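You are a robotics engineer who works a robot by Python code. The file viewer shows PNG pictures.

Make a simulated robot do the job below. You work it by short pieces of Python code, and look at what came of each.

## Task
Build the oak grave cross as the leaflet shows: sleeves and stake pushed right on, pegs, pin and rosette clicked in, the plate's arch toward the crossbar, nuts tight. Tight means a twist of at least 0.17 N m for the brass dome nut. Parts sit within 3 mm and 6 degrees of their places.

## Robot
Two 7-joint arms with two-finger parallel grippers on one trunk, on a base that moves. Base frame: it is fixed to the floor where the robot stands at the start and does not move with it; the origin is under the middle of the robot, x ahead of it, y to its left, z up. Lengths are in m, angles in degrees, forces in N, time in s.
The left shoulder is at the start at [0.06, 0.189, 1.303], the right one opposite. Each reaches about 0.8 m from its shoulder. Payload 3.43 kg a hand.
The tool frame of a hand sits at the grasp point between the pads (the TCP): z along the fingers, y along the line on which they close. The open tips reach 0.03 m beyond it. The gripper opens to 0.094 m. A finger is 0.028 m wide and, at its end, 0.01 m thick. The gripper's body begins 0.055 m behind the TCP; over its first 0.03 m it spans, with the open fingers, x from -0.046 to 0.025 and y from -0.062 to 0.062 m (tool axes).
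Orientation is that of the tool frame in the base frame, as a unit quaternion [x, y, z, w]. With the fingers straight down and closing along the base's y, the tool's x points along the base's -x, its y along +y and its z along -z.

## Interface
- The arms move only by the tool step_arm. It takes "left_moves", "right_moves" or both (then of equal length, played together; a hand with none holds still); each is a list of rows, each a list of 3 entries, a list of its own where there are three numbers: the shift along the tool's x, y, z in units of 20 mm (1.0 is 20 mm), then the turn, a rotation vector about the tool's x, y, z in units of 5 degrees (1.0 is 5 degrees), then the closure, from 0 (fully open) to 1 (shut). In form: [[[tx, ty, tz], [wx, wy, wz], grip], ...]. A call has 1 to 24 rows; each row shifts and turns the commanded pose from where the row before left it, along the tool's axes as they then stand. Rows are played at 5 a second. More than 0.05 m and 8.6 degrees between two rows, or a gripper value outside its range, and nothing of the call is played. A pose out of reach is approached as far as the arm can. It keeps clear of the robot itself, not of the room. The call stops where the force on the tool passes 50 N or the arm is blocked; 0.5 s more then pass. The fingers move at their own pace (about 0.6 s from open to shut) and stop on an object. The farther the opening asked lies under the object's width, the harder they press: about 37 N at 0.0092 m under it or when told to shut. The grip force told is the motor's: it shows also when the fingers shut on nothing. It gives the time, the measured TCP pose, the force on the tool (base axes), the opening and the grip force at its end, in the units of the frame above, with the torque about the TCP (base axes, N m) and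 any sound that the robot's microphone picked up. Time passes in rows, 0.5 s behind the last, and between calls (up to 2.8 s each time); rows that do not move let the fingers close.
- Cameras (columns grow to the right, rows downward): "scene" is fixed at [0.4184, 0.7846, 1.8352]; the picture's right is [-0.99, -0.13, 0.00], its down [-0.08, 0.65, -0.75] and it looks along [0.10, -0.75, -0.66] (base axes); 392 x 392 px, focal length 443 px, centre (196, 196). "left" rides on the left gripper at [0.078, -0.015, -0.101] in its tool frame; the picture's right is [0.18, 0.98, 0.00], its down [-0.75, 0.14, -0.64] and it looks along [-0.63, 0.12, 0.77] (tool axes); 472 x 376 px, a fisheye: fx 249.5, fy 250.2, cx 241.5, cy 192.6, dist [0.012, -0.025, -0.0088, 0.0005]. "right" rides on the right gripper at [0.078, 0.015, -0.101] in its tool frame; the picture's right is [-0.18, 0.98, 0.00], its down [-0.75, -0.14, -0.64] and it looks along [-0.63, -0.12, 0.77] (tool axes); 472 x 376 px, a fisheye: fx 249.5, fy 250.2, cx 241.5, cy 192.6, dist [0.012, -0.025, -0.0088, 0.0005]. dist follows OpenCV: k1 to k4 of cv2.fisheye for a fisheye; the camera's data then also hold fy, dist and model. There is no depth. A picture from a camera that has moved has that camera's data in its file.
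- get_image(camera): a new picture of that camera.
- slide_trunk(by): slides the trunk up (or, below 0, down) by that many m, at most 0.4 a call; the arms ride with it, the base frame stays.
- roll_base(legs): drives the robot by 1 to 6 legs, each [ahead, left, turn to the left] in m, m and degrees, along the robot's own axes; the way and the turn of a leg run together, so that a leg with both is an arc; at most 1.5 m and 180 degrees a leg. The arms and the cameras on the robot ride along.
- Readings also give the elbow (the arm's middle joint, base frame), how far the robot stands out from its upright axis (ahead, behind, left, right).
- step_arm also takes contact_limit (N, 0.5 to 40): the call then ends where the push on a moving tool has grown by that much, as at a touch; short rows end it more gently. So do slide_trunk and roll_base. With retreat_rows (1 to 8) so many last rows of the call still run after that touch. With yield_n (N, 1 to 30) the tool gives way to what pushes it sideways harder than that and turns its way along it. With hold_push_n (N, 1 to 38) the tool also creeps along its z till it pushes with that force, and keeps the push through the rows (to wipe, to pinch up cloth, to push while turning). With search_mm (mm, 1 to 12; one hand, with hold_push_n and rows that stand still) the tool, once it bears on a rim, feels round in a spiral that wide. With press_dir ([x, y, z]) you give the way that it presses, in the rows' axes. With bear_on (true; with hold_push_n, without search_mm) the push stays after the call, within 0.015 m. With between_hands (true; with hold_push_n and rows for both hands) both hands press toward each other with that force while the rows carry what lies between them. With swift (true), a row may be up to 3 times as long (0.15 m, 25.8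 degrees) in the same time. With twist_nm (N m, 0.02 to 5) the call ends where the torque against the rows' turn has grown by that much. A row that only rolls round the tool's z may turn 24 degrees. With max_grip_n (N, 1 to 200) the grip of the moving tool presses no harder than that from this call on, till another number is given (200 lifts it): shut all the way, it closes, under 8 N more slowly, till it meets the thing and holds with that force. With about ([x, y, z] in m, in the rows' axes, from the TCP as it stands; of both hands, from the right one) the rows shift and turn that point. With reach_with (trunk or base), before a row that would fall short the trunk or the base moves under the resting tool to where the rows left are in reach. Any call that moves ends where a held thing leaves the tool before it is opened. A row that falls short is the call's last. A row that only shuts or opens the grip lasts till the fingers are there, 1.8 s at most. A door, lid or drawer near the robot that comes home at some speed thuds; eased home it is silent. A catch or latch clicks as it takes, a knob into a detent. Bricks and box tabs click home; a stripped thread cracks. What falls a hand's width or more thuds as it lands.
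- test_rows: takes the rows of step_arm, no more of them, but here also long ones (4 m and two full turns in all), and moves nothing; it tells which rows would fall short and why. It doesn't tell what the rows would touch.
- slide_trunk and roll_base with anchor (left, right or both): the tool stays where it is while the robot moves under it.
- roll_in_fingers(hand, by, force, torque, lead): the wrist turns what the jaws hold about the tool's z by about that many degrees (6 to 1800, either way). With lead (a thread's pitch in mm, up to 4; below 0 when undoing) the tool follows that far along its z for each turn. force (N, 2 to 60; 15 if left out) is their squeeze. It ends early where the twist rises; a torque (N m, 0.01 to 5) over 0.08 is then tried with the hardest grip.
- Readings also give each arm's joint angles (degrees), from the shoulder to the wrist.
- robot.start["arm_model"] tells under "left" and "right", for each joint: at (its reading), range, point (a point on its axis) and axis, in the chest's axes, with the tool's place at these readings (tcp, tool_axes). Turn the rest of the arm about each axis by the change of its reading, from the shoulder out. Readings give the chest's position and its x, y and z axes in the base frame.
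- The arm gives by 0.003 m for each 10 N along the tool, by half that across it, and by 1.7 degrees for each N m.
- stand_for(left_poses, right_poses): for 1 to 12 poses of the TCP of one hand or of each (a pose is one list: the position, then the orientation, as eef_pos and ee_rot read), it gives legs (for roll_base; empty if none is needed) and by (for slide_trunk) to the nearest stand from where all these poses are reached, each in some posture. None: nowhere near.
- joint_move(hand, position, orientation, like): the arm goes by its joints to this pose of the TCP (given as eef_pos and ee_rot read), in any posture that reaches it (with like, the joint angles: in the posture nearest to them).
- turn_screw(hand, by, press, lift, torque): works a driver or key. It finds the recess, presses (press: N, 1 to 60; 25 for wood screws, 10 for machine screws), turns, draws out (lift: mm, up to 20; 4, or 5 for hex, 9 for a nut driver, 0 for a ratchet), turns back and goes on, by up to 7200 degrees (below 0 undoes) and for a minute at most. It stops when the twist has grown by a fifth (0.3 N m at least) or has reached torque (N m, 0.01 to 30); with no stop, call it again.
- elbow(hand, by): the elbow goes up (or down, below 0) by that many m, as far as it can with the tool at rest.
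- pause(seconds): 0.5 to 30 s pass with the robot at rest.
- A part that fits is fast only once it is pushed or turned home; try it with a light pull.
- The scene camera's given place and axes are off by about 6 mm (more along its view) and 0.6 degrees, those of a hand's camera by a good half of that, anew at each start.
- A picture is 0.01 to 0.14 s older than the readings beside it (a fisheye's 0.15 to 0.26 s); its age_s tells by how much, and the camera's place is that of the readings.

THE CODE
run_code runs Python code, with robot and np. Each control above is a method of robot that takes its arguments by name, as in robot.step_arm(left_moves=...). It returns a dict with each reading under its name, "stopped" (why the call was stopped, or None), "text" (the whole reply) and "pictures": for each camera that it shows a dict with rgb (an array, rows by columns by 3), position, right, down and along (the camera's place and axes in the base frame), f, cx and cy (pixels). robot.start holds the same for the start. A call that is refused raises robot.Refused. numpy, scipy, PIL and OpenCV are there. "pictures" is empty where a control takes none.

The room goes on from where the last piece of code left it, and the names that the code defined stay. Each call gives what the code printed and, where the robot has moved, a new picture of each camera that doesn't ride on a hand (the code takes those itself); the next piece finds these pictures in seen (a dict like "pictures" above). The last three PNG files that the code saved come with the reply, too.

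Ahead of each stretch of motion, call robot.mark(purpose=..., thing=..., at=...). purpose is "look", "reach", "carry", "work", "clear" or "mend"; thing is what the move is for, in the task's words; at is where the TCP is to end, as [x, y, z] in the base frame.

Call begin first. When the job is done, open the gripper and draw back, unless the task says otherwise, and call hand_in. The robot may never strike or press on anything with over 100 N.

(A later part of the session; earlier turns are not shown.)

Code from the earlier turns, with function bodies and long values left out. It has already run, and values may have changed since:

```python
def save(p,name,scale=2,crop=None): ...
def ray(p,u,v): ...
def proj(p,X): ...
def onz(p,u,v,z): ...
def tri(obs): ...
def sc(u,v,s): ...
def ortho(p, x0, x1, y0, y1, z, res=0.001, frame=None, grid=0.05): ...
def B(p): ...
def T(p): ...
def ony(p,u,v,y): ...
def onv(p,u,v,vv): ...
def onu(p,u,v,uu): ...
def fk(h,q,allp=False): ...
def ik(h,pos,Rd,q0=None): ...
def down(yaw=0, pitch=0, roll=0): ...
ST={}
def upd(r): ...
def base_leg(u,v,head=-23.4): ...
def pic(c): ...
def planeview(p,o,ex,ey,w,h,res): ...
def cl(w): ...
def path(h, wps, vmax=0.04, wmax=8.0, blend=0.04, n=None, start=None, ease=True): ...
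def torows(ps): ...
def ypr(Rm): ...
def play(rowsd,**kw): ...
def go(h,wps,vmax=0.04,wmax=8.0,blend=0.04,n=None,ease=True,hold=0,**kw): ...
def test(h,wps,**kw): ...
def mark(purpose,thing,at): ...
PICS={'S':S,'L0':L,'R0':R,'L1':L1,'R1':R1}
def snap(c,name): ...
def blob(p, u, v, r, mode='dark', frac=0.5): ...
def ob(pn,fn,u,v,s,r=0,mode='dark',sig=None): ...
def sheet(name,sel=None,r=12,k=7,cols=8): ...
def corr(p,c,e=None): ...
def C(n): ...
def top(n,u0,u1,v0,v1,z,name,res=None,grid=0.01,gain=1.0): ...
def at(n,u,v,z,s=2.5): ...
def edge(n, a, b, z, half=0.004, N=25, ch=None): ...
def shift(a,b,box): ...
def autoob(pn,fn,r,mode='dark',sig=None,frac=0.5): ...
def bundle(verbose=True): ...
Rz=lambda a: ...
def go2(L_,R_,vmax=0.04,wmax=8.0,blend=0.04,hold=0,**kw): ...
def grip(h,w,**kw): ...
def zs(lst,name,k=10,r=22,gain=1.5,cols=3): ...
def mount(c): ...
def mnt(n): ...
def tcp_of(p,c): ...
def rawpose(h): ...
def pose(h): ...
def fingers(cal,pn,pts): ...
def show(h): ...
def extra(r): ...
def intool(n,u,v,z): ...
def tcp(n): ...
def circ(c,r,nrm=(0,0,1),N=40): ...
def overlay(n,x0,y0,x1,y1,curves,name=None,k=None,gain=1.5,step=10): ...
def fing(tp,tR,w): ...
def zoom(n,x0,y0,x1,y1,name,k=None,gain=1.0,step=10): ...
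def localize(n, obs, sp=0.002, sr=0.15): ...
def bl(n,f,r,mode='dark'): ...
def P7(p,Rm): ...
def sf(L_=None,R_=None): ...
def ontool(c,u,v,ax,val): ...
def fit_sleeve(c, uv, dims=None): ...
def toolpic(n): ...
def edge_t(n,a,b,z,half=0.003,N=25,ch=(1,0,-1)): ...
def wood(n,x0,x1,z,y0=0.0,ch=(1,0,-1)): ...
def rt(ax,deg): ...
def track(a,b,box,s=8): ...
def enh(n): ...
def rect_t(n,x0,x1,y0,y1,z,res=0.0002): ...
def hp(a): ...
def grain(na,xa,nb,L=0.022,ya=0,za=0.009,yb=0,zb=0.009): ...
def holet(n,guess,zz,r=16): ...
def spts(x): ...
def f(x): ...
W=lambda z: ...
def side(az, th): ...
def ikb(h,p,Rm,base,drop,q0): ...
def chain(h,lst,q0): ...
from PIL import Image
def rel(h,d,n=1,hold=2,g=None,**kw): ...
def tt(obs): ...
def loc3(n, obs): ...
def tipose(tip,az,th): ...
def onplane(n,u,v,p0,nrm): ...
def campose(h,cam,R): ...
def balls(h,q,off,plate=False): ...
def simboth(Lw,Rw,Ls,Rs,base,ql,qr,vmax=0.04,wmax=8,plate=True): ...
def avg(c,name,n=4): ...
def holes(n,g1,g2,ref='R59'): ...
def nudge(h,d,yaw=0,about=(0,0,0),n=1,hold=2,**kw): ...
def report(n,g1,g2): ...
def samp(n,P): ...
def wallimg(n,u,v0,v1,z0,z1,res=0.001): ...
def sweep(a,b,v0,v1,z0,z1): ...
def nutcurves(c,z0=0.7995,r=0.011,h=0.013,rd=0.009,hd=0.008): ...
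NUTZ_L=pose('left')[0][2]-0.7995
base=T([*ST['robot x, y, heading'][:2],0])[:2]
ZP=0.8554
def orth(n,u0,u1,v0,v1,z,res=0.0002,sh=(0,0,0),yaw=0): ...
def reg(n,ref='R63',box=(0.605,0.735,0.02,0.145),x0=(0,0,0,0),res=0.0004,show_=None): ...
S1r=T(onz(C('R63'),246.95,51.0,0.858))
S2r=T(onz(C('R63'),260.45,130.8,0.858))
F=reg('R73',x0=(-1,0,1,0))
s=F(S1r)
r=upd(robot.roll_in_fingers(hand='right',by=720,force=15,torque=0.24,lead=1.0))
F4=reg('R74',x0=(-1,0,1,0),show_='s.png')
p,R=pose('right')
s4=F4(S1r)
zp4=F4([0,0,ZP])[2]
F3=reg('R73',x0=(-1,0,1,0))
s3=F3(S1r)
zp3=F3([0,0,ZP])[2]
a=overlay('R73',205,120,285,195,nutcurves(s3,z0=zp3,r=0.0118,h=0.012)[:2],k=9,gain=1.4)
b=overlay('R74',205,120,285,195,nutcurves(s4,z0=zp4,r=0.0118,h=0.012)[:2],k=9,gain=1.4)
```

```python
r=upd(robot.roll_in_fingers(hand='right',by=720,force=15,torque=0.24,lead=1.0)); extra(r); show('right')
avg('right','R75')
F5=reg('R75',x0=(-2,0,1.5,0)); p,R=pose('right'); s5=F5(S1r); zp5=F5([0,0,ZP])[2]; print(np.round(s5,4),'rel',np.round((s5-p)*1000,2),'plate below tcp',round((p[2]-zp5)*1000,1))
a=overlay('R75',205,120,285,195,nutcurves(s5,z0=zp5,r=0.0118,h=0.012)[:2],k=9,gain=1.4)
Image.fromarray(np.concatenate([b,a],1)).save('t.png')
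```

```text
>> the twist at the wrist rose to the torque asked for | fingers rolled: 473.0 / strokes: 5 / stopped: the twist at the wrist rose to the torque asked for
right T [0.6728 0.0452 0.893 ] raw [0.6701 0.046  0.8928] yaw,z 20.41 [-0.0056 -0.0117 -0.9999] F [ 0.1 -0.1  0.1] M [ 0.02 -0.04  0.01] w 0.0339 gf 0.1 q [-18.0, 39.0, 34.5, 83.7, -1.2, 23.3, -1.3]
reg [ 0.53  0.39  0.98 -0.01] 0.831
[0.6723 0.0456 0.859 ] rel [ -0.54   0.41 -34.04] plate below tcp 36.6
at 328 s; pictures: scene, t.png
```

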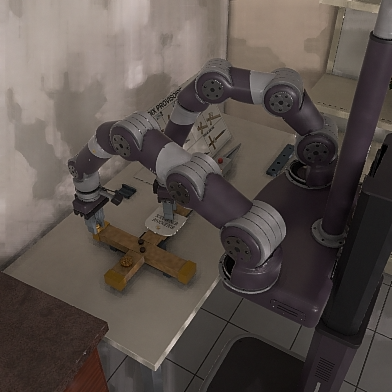

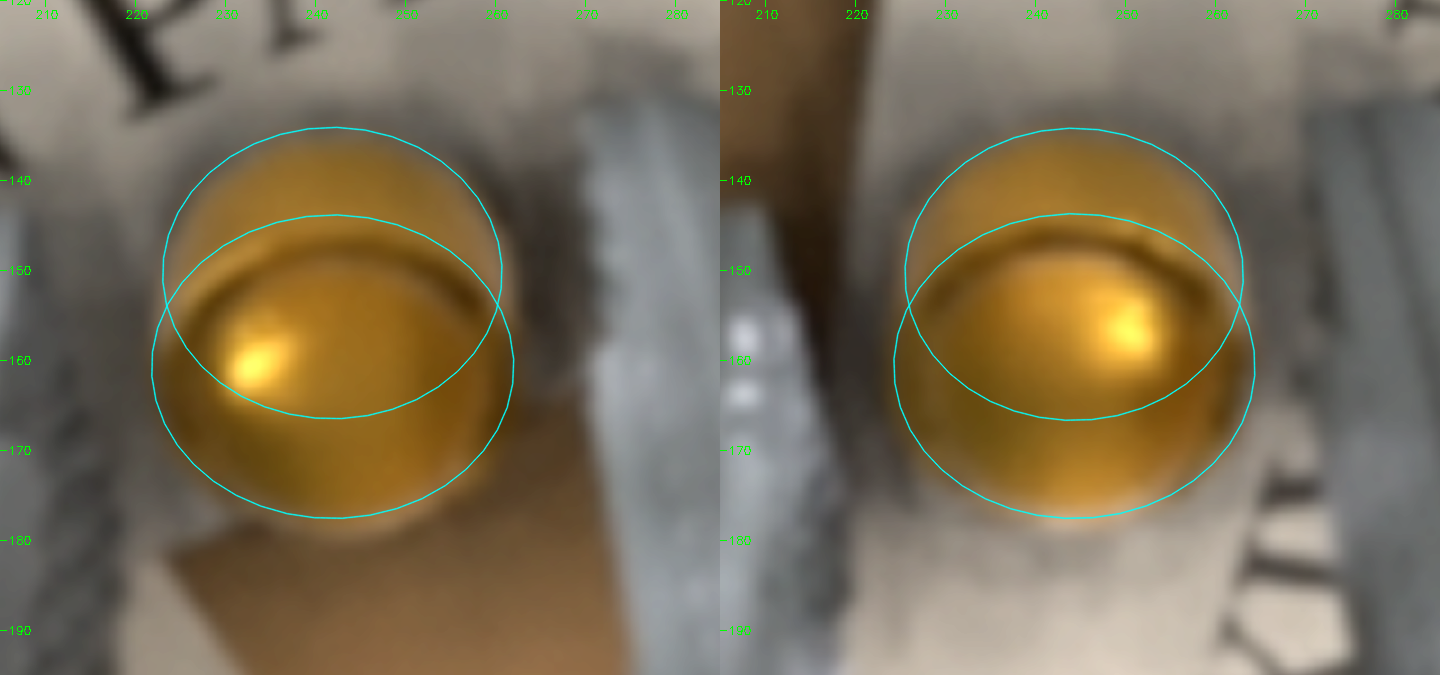

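```python
mark('carry','brass dome nut',[0.671,0.117,0.898])
p,R=pose('right')
Rw=[([p[0],p[1],0.925],down(20),cl(0.04)),([0.64,-0.08,0.96],down(15),cl(0.05)),([0.585,-0.21,0.975],down(10),cl(0.06))]
Lw=[([0.76,0.215,0.928],down(0),None),([0.69,0.135,0.922],down(0),None),([0.6712,0.1170,0.912],down(0),None)]
ql,qr=simboth(Lw,Rw,pose('left'),pose('right'),base,ST['left_joint angles'],ST['right_joint angles'],vmax=0.035,plate=False)
n=max(len(path('left',Lw,0.035)),len(path('right',Rw,0.035)))-1
print(robot.test_rows(left_moves=torows(path('left',Lw,0.035,n=n)),right_moves=torows(path('right',Rw,0.035,n=n)))['text'])
```

```text
[-7. 68. -6. 75. -0. 44.  7.] [-17.  40.  34.  83.  -1.  24.  -2.] err 0.0 0.0 d 0.098 36 29
[-8. 66. -5. 77. -0. 42.  8.] [-17.  37.  34.  84.  -0.  25.  -3.] err 0.0 0.0 d 0.089 36 29
[-9. 64. -4. 81. -0. 40.  9.] [-16.  33.  34.  87.   0.  26.  -4.] err 0.0 0.0 d 0.084 36 29
[-11.  61.  -3.  85.  -0.  37.  11.] [-12.  30.  35.  91.   0.  24.  -7.] err 0.0 0.0 d 0.100 36 29
[-12.  60.  -2.  88.  -0.  35.  13.] [ -8.  27.  36.  94.   0.  24. -10.] err 0.0 0.0 d 0.117 36 29
[-14.  58.  -1.  90.  -0.  33.  15.] [ -3.  24.  36.  97.   0.  23. -13.] err 0.0 0.0 d 0.132 36 29
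[-17.  57.  -0.  92.  -0.  31.  17.] [  2.  22.  36.  99.   0.  23. -17.] err 0.0 0.0 d 0.147 27 29
[-19.  56.   0.  94.  -0.  30.  19.] [  7.  20.  37. 101.   0.  22. -21.] err 0.0 0.0 d 0.161 27 29
[-21.  55.   1.  96.  -0.  28.  21.] [ 12.  18.  37. 103.   0.  22. -25.] err 0.0 0.0 d 0.175 27 29
[-23.  55.   1.  97.  -0.  27.  24.] [ 18.  17.  37. 104.   0.  22. -29.] err 0.0 0.0 d 0.190 27 29
[-25.  55.   2.  98.  -0.  26.  25.] [ 23.  16.  37. 105.   0.  22. -33.] err 0.0 0.0 d 0.205 27 29
[-26.  55.   2.  98.  -0.  25.  26.] [ 25.  16.  37. 105.   0.  22. -35.] err 0.0 0.0 d 0.213 27 29
every row is in reach
at 328 s; pictures: scene
```

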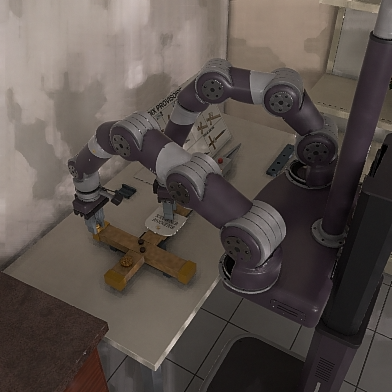

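```python
r=go2(Lw,Rw,vmax=0.035,hold=2)
avg('left','L64'); avg('right','R76')
F=reg('L64',x0=(-1,2,0,0),show_='s.png'); p,R=pose('left'); s=F(S2r); print(np.round(s,4),'rel',np.round((s-p)*1000,2),'gap nut-plate',round((p[2]-NUTZ_L-F([0,0,ZP])[2])*1000,1))
print('nut in left',track('L62','L64',(226,150,258,180)))
overlay('L64',120,70,320,220,[circ(F([S2r[0],S2r[1],ZP]),0.0036),circ(F([S1r[0],S1r[1],ZP]),0.0118),circ(F([S1r[0],S1r[1],ZP+0.012]),0.0118),circ(p+R@[0,0,NUTZ_L],0.0118),circ(p+R@[0,0,NUTZ_L-0.012],0.0118)],'l.png',gain=1.3); save(PICS['R76'],'t.png',2.5)
```

```text
left T [0.672  0.1176 0.912 ] raw [0.6727 0.1173 0.9115] yaw,z 0.02 [ 0.0024  0.0004 -1.    ] F [ 0.1  0.3 -0.4] M [ 0.02 -0.   -0.01] w 0.0225 gf 37.4 q [-25.8, 53.4, 3.9, 98.5, -0.2, 23.9, 26.0]
right T [ 0.5831 -0.2121  0.9748] raw [ 0.5831 -0.2092  0.9745] yaw,z 10.35 [-0.0019  0.0053 -1.    ] F [-0.  -0.2  0.2] M [ 0.    0.02 -0.01] w 0.0603 gf 0.1 q [24.8, 15.6, 37.6, 105.4, 0.5, 21.6, -35.5]
reg [-2.62  1.9   1.63 -0.17] 0.858
[0.6698 0.1164 0.8596] rel [ -2.22  -1.19 -52.36] gap nut-plate 20.5
nut in left (0.5, 0.0, 0.917)
at 332 s; pictures: scene, s.png, l.png, t.png
```

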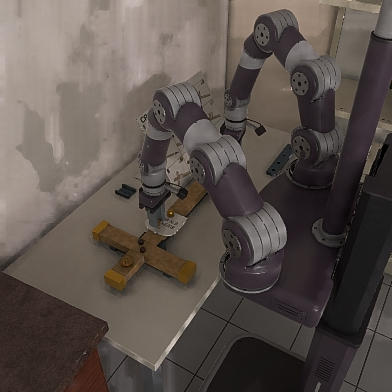

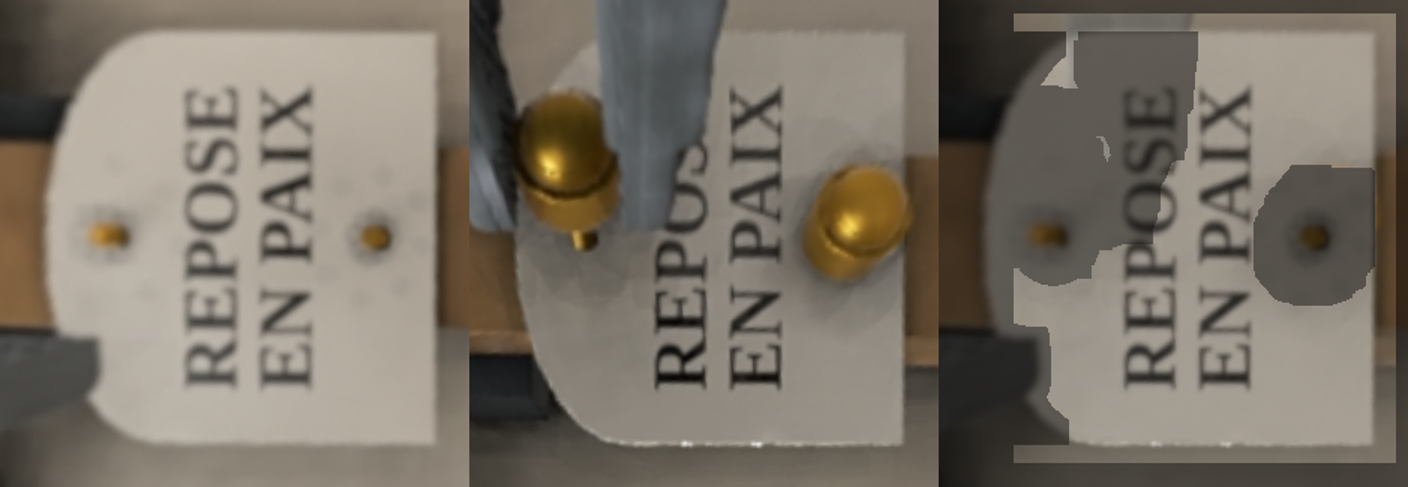

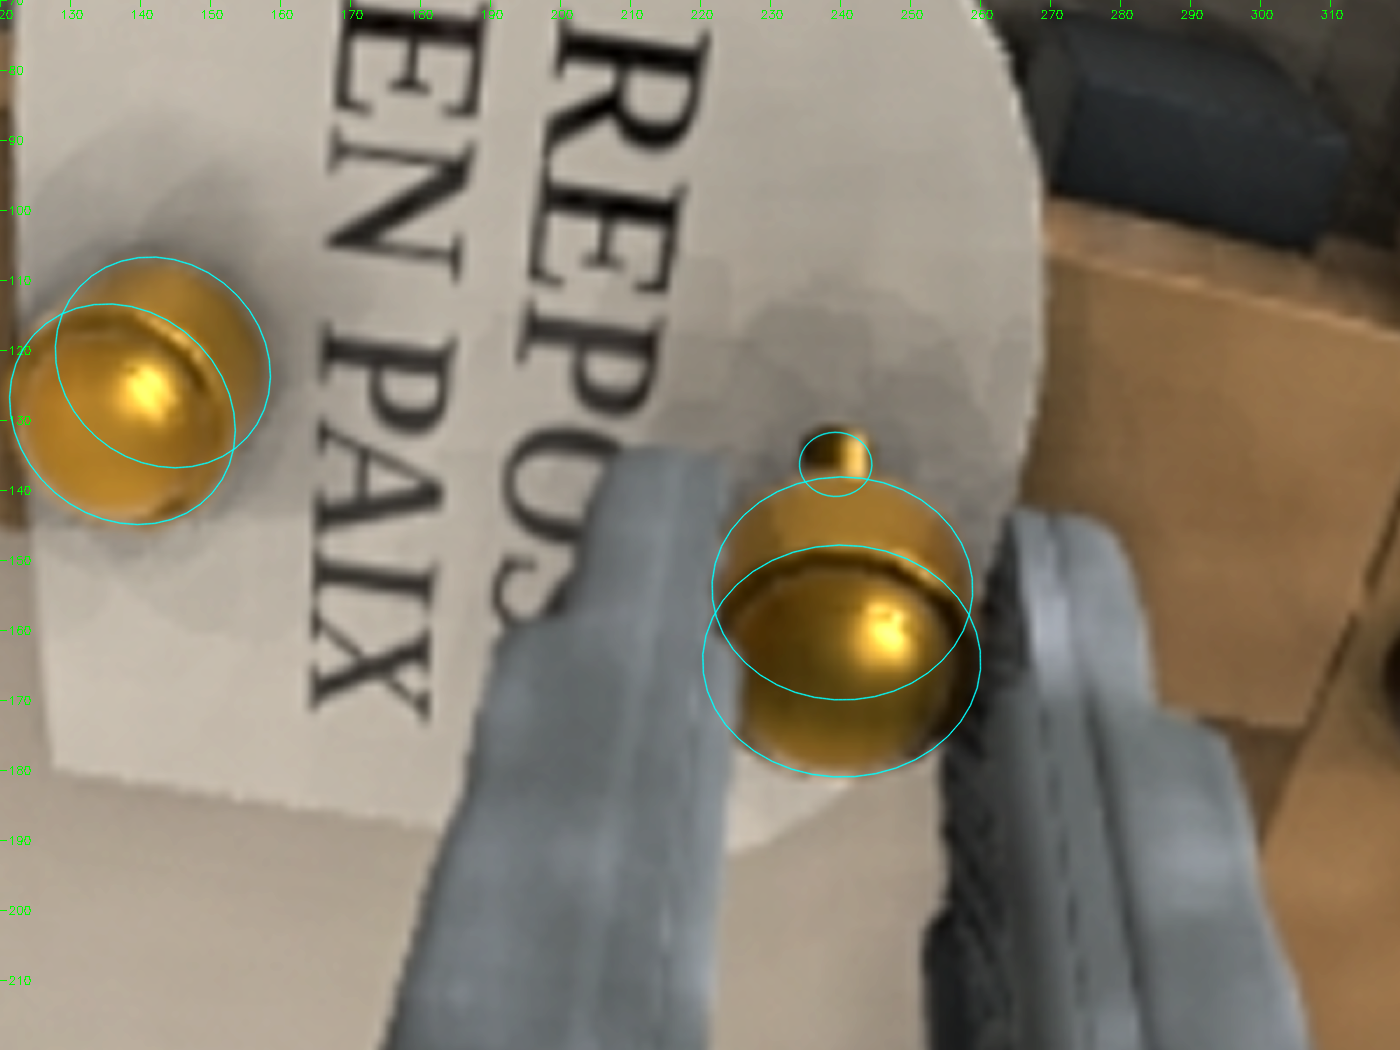

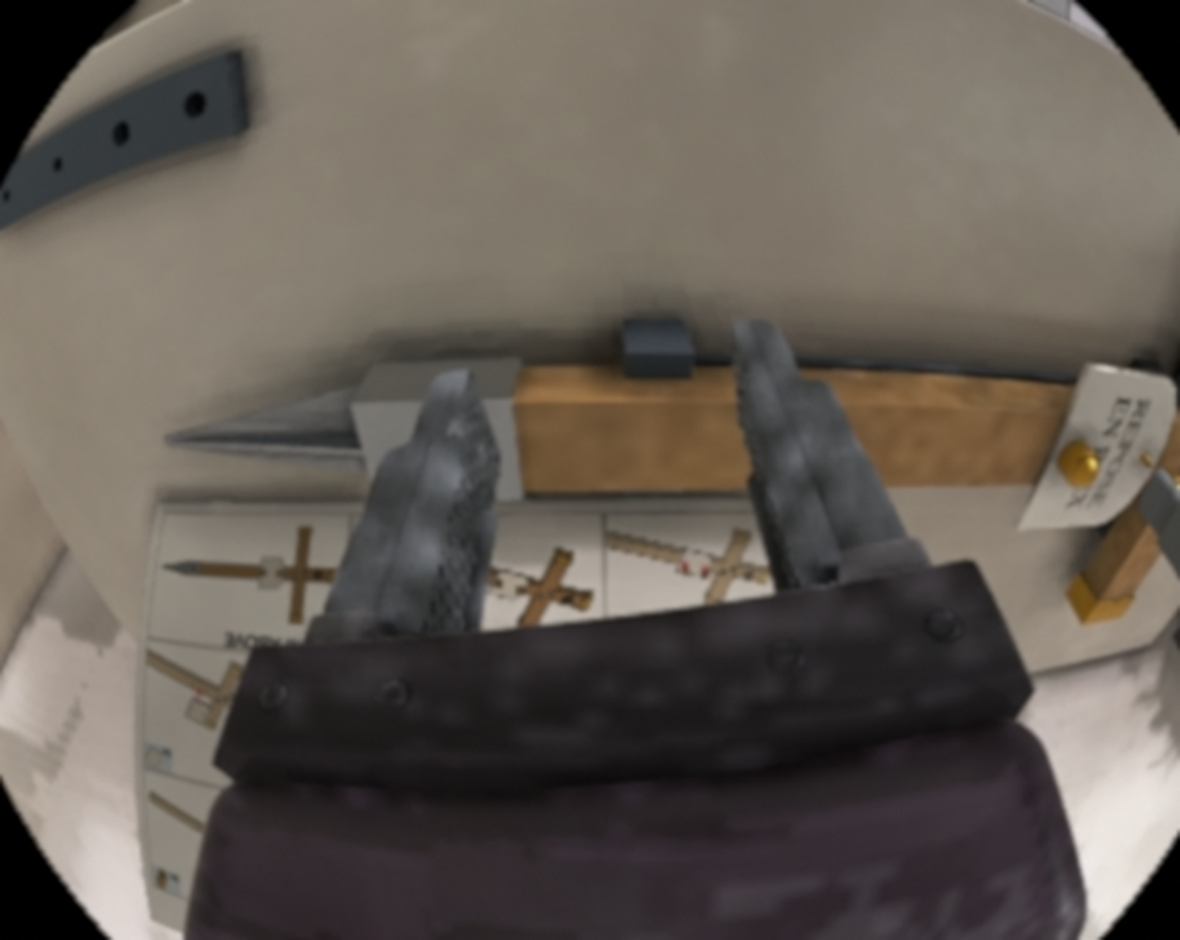

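```python
r=nudge('left',[-0.0024,-0.0012,-0.0098],n=3,contact_limit=3)
avg('left','L65')
F=reg('L65',x0=(-2,2,1.5,0)); p,R=pose('left'); s=F(S2r); print(np.round(s,4),'rel',np.round((s-p)*1000,2),'gap nut-plate',round((p[2]-NUTZ_L-F([0,0,ZP])[2])*1000,1))
```

```text
left T [0.6687 0.1181 0.9009] raw [0.6707 0.1175 0.9011] yaw,z -0.06 [ 0.0024  0.0016 -1.    ] F [ 0.9 -0.3 -0.7] M [0.   0.   0.01] w 0.0225 gf 37.3 q [-26.0, 54.5, 4.5, 98.0, -0.2, 22.7, 26.2]
   mean F [ 0.23  0.02 -0.53]
reg [-3.55  2.66  0.28 -0.28] 0.829
[0.669  0.1172 0.8583] rel [  0.24  -0.87 -42.64] gap nut-plate 10.8
at 333 s; pictures: scene
```

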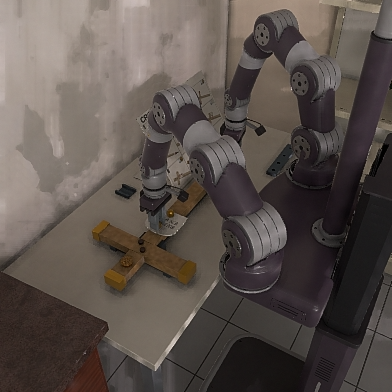

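```python
p,R=pose('left')
rows=[[(R.T@np.array([-0.0001,-0.0008,-0.0004])/0.02).tolist(),[0,0,0],1.0],[[0,0,0],[0,0,0],1.0]]+[[(R.T@np.array([0,0,-0.0012])/0.02).tolist(),[0,0,0],1.0] for _ in range(10)]
r=play({'left':rows},contact_limit=4)
avg('left','L66')
F=reg('L66',x0=(-3,2,1,0)); p,R=pose('left'); s=F(S2r); print(np.round(s,4),'rel',np.round((s-p)*1000,2),'gap nut-plate',round((p[2]-NUTZ_L-F([0,0,ZP])[2])*1000,1))
print('nut in left',track('L65','L66',(226,146,258,180)))
overlay('L66',190,110,300,200,nutcurves(s,z0=F([0,0,ZP])[2],r=0.0118,h=0.012)[:2],'l.png',gain=1.4)
```

```text
>> stopped in row 10 (left hand): the force on the tool changed by as much as was asked; the commanded pose now lies on the row's line, as far along as the tool got | stopped in row 10 (left hand): the force on the tool changed by as much as was asked; the commanded pose now lies on the row's line, as far along as the tool got
left T [0.6703 0.1164 0.8946] raw [0.6703 0.1154 0.8941] yaw,z 0.05 [ 0.0025  0.0015 -1.    ] F [-0.2  1.4 -0.6] M [ 0.01  0.06 -0.01] w 0.0223 gf 36.6 q [-26.2, 55.7, 4.8, 97.2, -0.2, 22.2, 26.3]
reg [-2.32  1.3   2.35 -0.17] 0.815
[0.6701 0.1158 0.8603] rel [ -0.13  -0.53 -34.27] gap nut-plate 2.4
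nut in left (0.5, 0.25, 0.964)
at 335 s; pictures: scene, l.png
```

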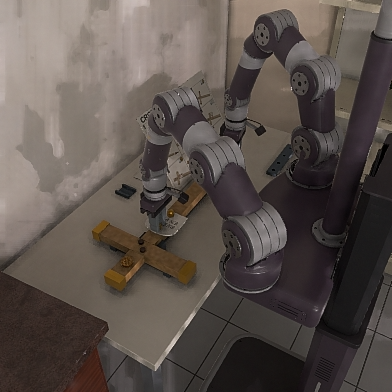

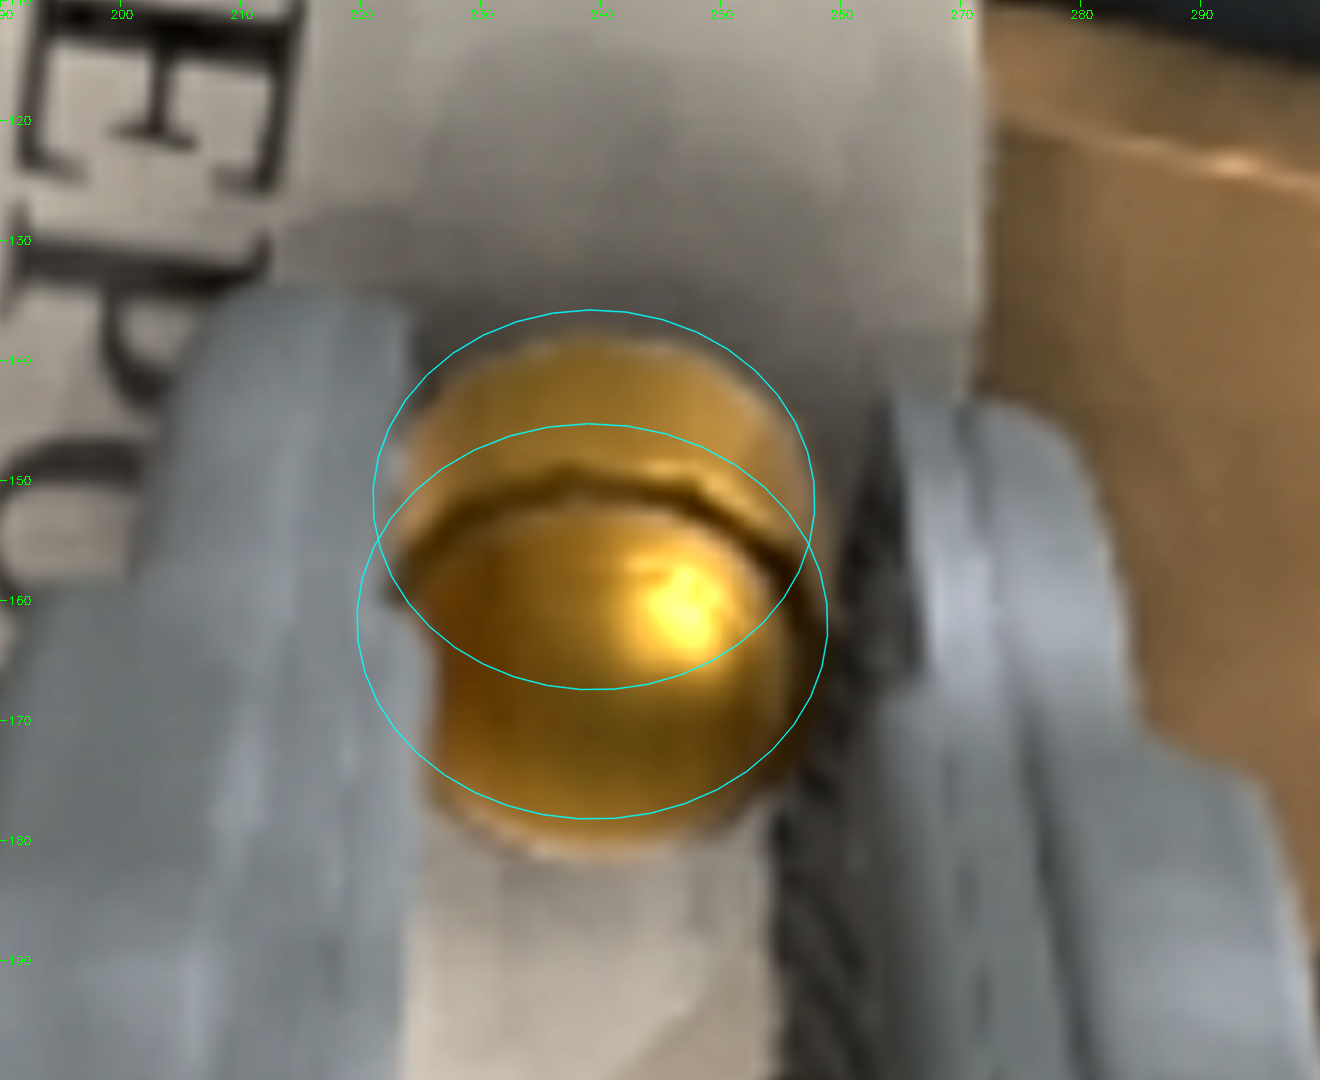

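```python
mark('work','brass dome nut',[0.670,0.116,0.892])
r=upd(robot.roll_in_fingers(hand='left',by=1620,force=15,torque=0.24,lead=1.0)); extra(r); show('left')
avg('left','L67')
F=reg('L67',x0=(-2,1,1.5,0)); p,R=pose('left'); s=F(S2r); print(np.round(s,4),'rel',np.round((s-p)*1000,2))
overlay('L67',190,110,300,200,nutcurves(s,z0=F([0,0,ZP])[2],r=0.0118,h=0.012)[:2],'l.png',gain=1.4); save(PICS['L67'],'t.png',2.5)
```

```text
>> None | fingers rolled: 1260.0 / strokes: 8
left T [0.6687 0.1153 0.8917] raw [0.6692 0.1141 0.892 ] yaw,z 178.97 [-0.0086  0.0009 -1.    ] F [ 0.9 -0.7 -0.2] M [-0.02  0.    0.01] w 0.0361 gf 0.0 q [-26.1, 44.1, 29.6, 80.2, 0.2, 26.5, -155.0]
reg [-2.45  1.33  2.19 -0.05] 0.836
[0.6699 0.1159 0.8602] rel [  1.2    0.58 -31.48]
at 403 s; pictures: scene, l.png, t.png
```

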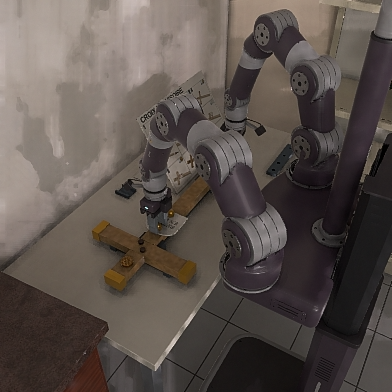

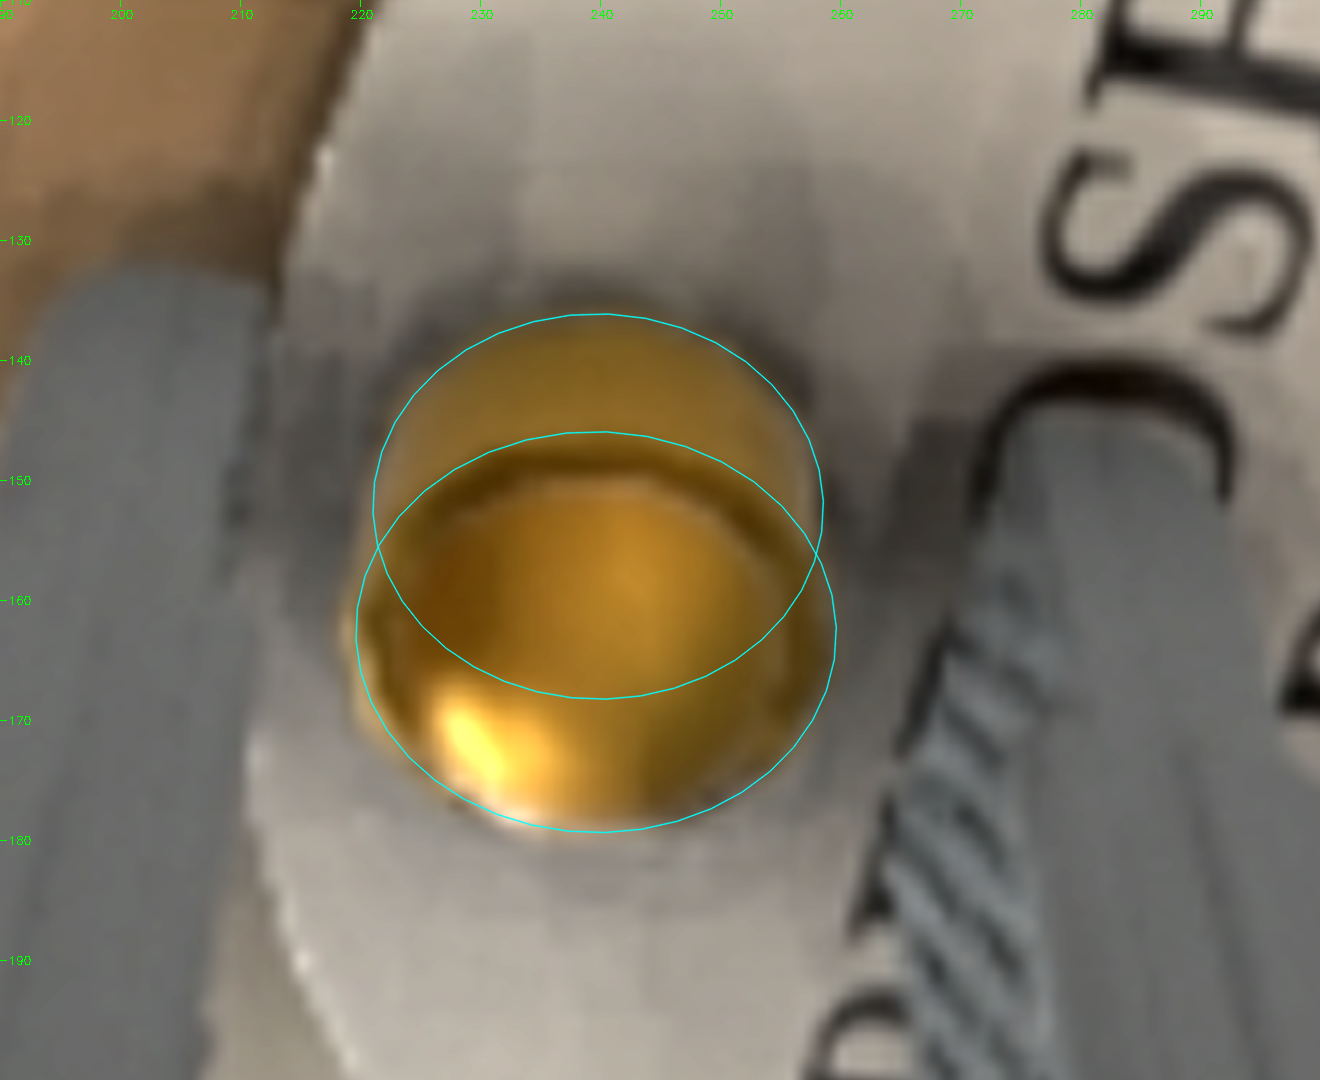

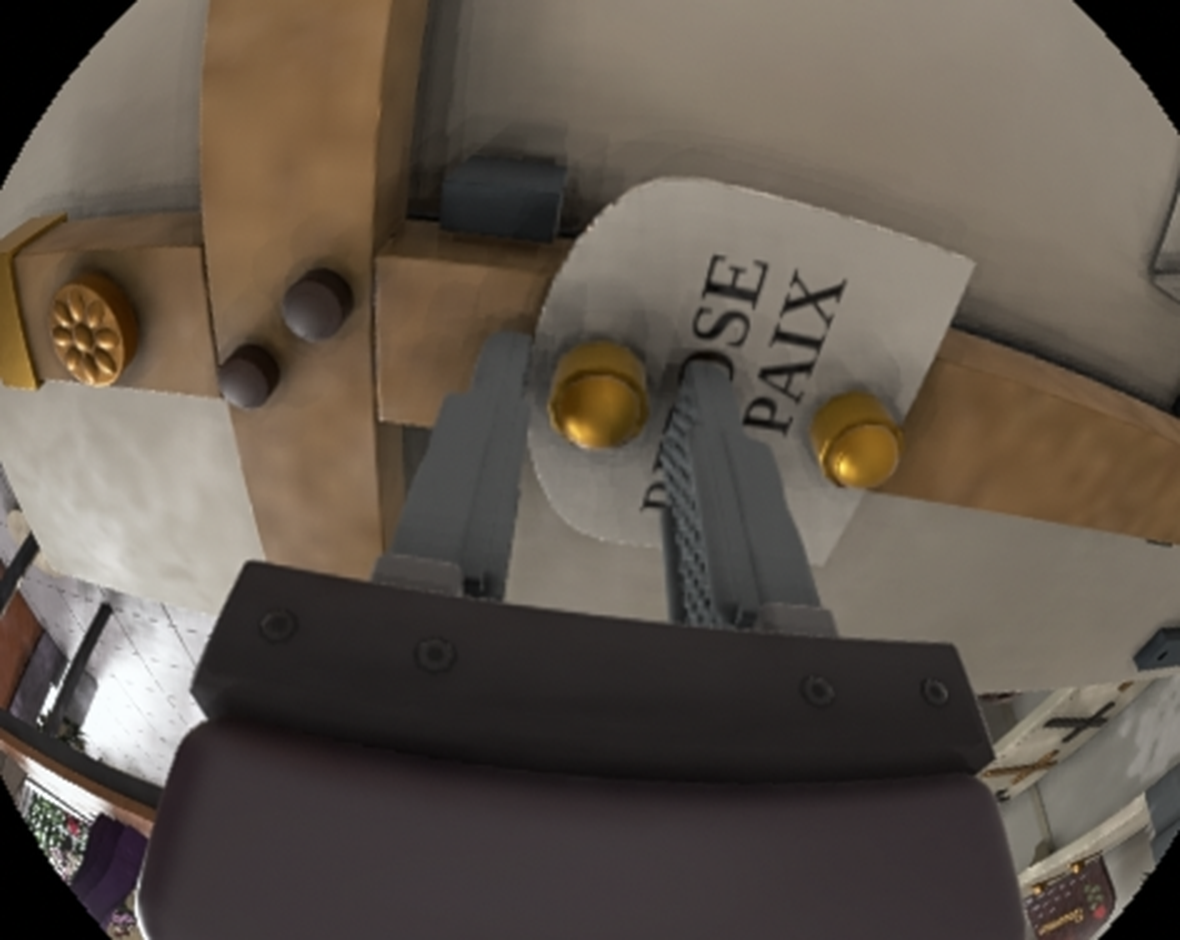

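```python
r=upd(robot.roll_in_fingers(hand='left',by=540,force=15,torque=0.24,lead=1.0)); extra(r); show('left')
avg('left','L68')
F=reg('L68',x0=(-2,1,1.5,0)); p,R=pose('left'); s=F(S2r); print(np.round(s,4),'rel',np.round((s-p)*1000,2),'plate below tcp',round((p[2]-F([0,0,ZP])[2])*1000,1))
overlay('L68',190,110,300,200,nutcurves(s,z0=F([0,0,ZP])[2],r=0.0118,h=0.012)[:2],'l.png',gain=1.4); save(PICS['L68'],'t.png',2.5)
```

```text
>> the twist at the wrist rose to the torque asked for | fingers rolled: 199.0 / strokes: 5 / stopped: the twist at the wrist rose to the torque asked for
left T [0.6712 0.1171 0.8912] raw [0.6721 0.1152 0.8913] yaw,z 36.25 [-0.0064  0.0024 -1.    ] F [0.1 0.5 0.5] M [-0.02  0.01  0.02] w 0.0351 gf 0.2 q [-25.9, 43.6, 30.8, 79.2, 0.3, 26.7, 61.9]
reg [-2.09  1.82  1.13 -0.05] 0.834
[0.6703 0.1164 0.8591] rel [ -0.94  -0.7  -32.06] plate below tcp 34.7
at 439 s; pictures: scene, l.png, t.png
```

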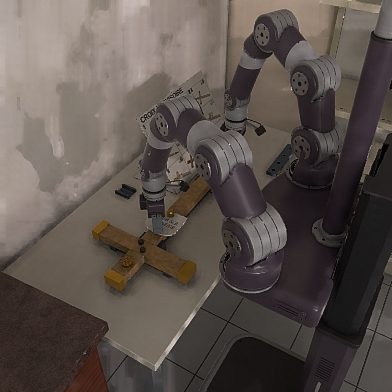

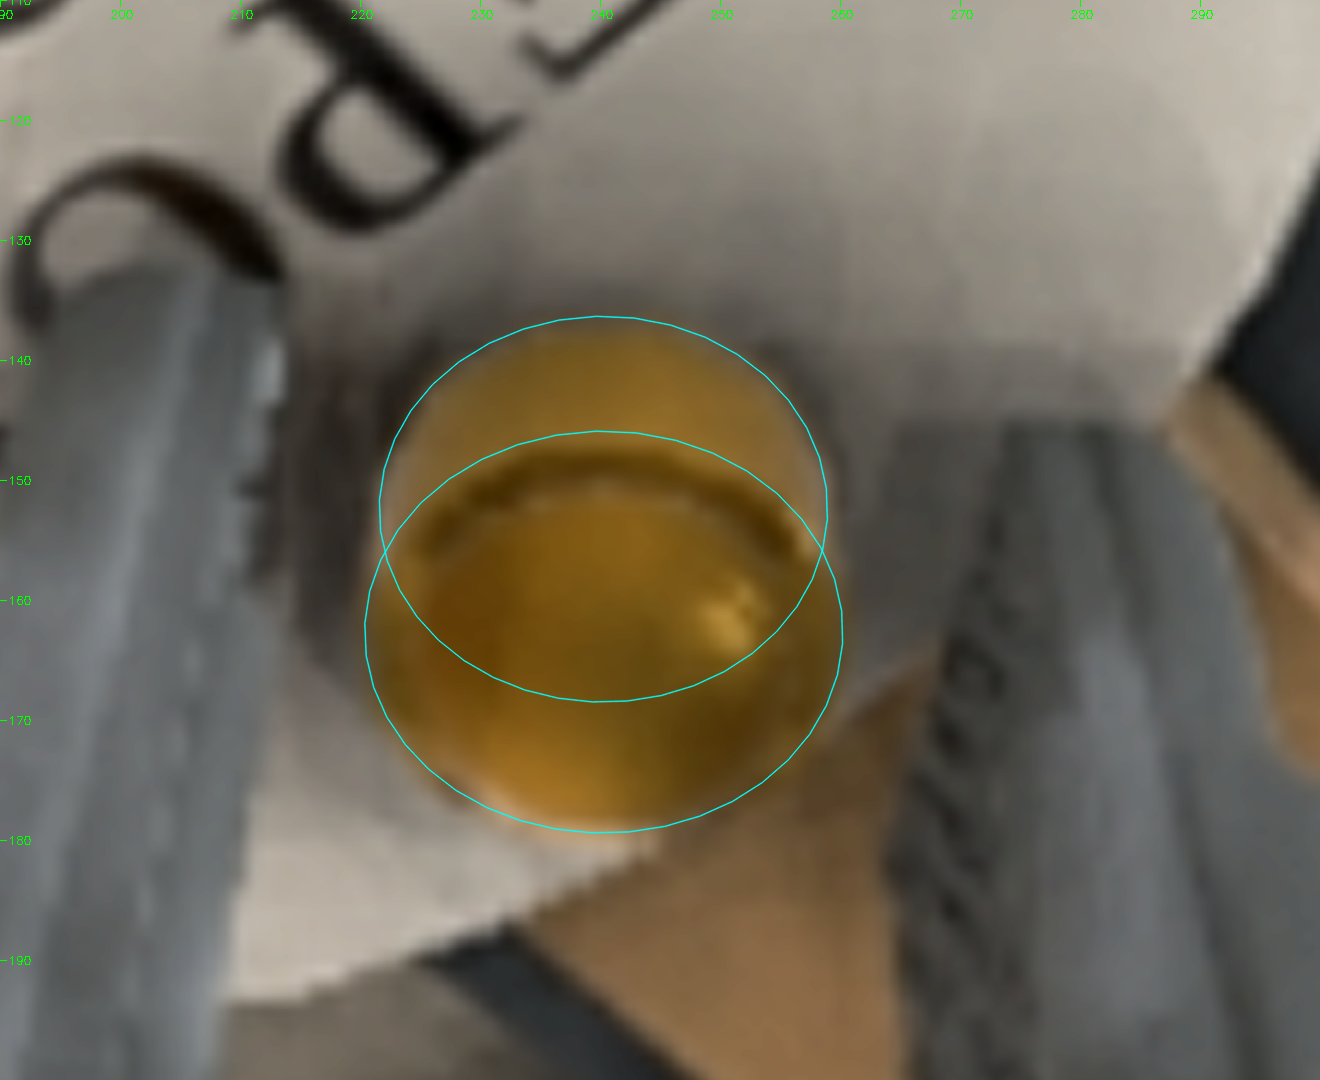

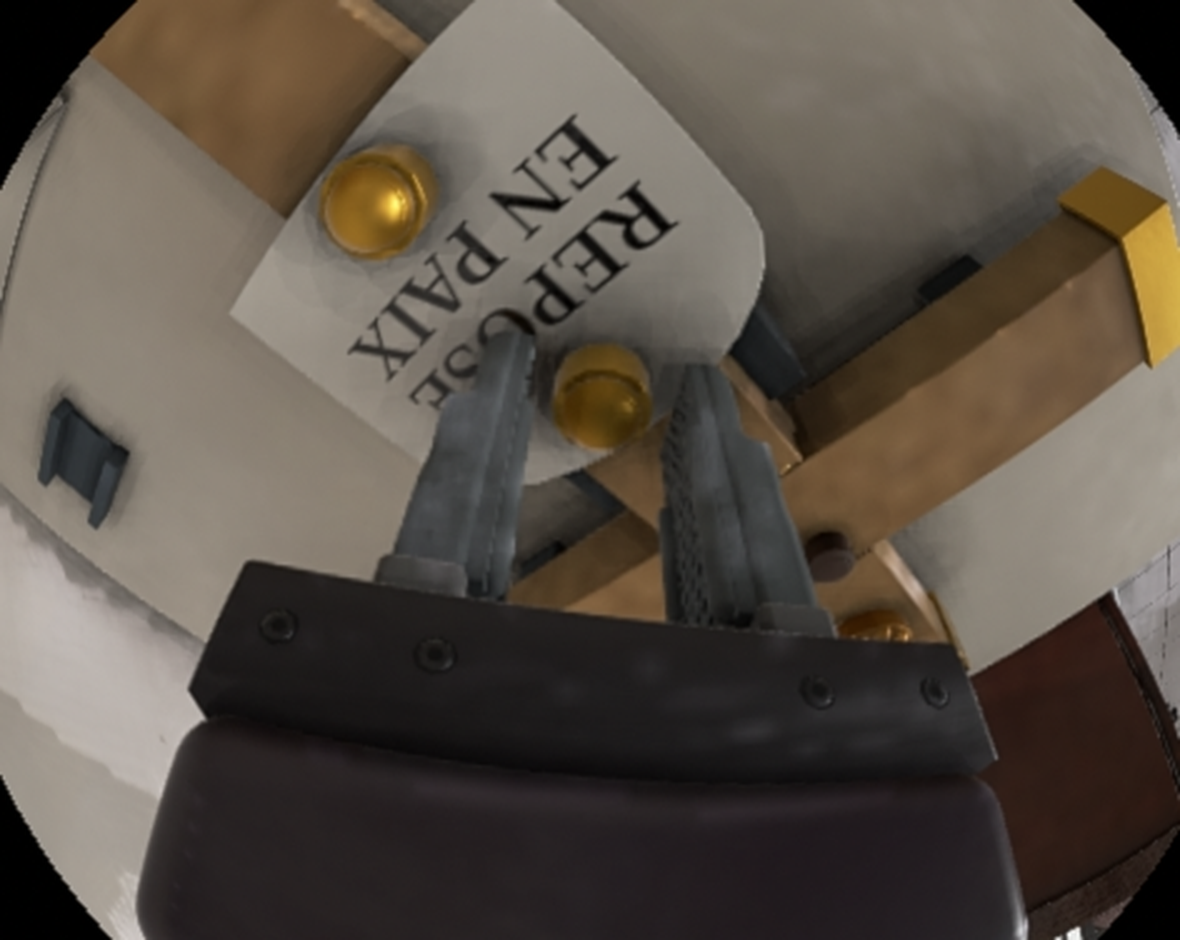

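```python
mark('clear','brass dome nut',[0.66,0.20,1.0])
p,R=pose('left')
r=go('left',[([p[0],p[1],0.93],down(38),cl(0.045)),([0.66,0.20,1.0],down(75),0.0)],vmax=0.035,hold=2)
avg('left','L69'); avg('scene','S8')
save(PICS['L69'],'l.png',3); save(PICS['S8'],'s.png',3)
top('L69',0.47,0.87,0.0,0.36,0.8535,'t.png')
```

```text
left T [0.6583 0.2016 0.9993] raw [0.6593 0.2    0.9995] yaw,z 74.96 [ 0.0066 -0.0057 -1.    ] F [ 0.2  0.5 -0.2] M [ 0.02  0.01 -0.05] w 0.0941 gf 0.1 q [-15.2, 22.0, 30.4, 95.3, 0.6, 31.8, 89.7]
at 441 s; pictures: scene, l.png, s.png, t.png
```

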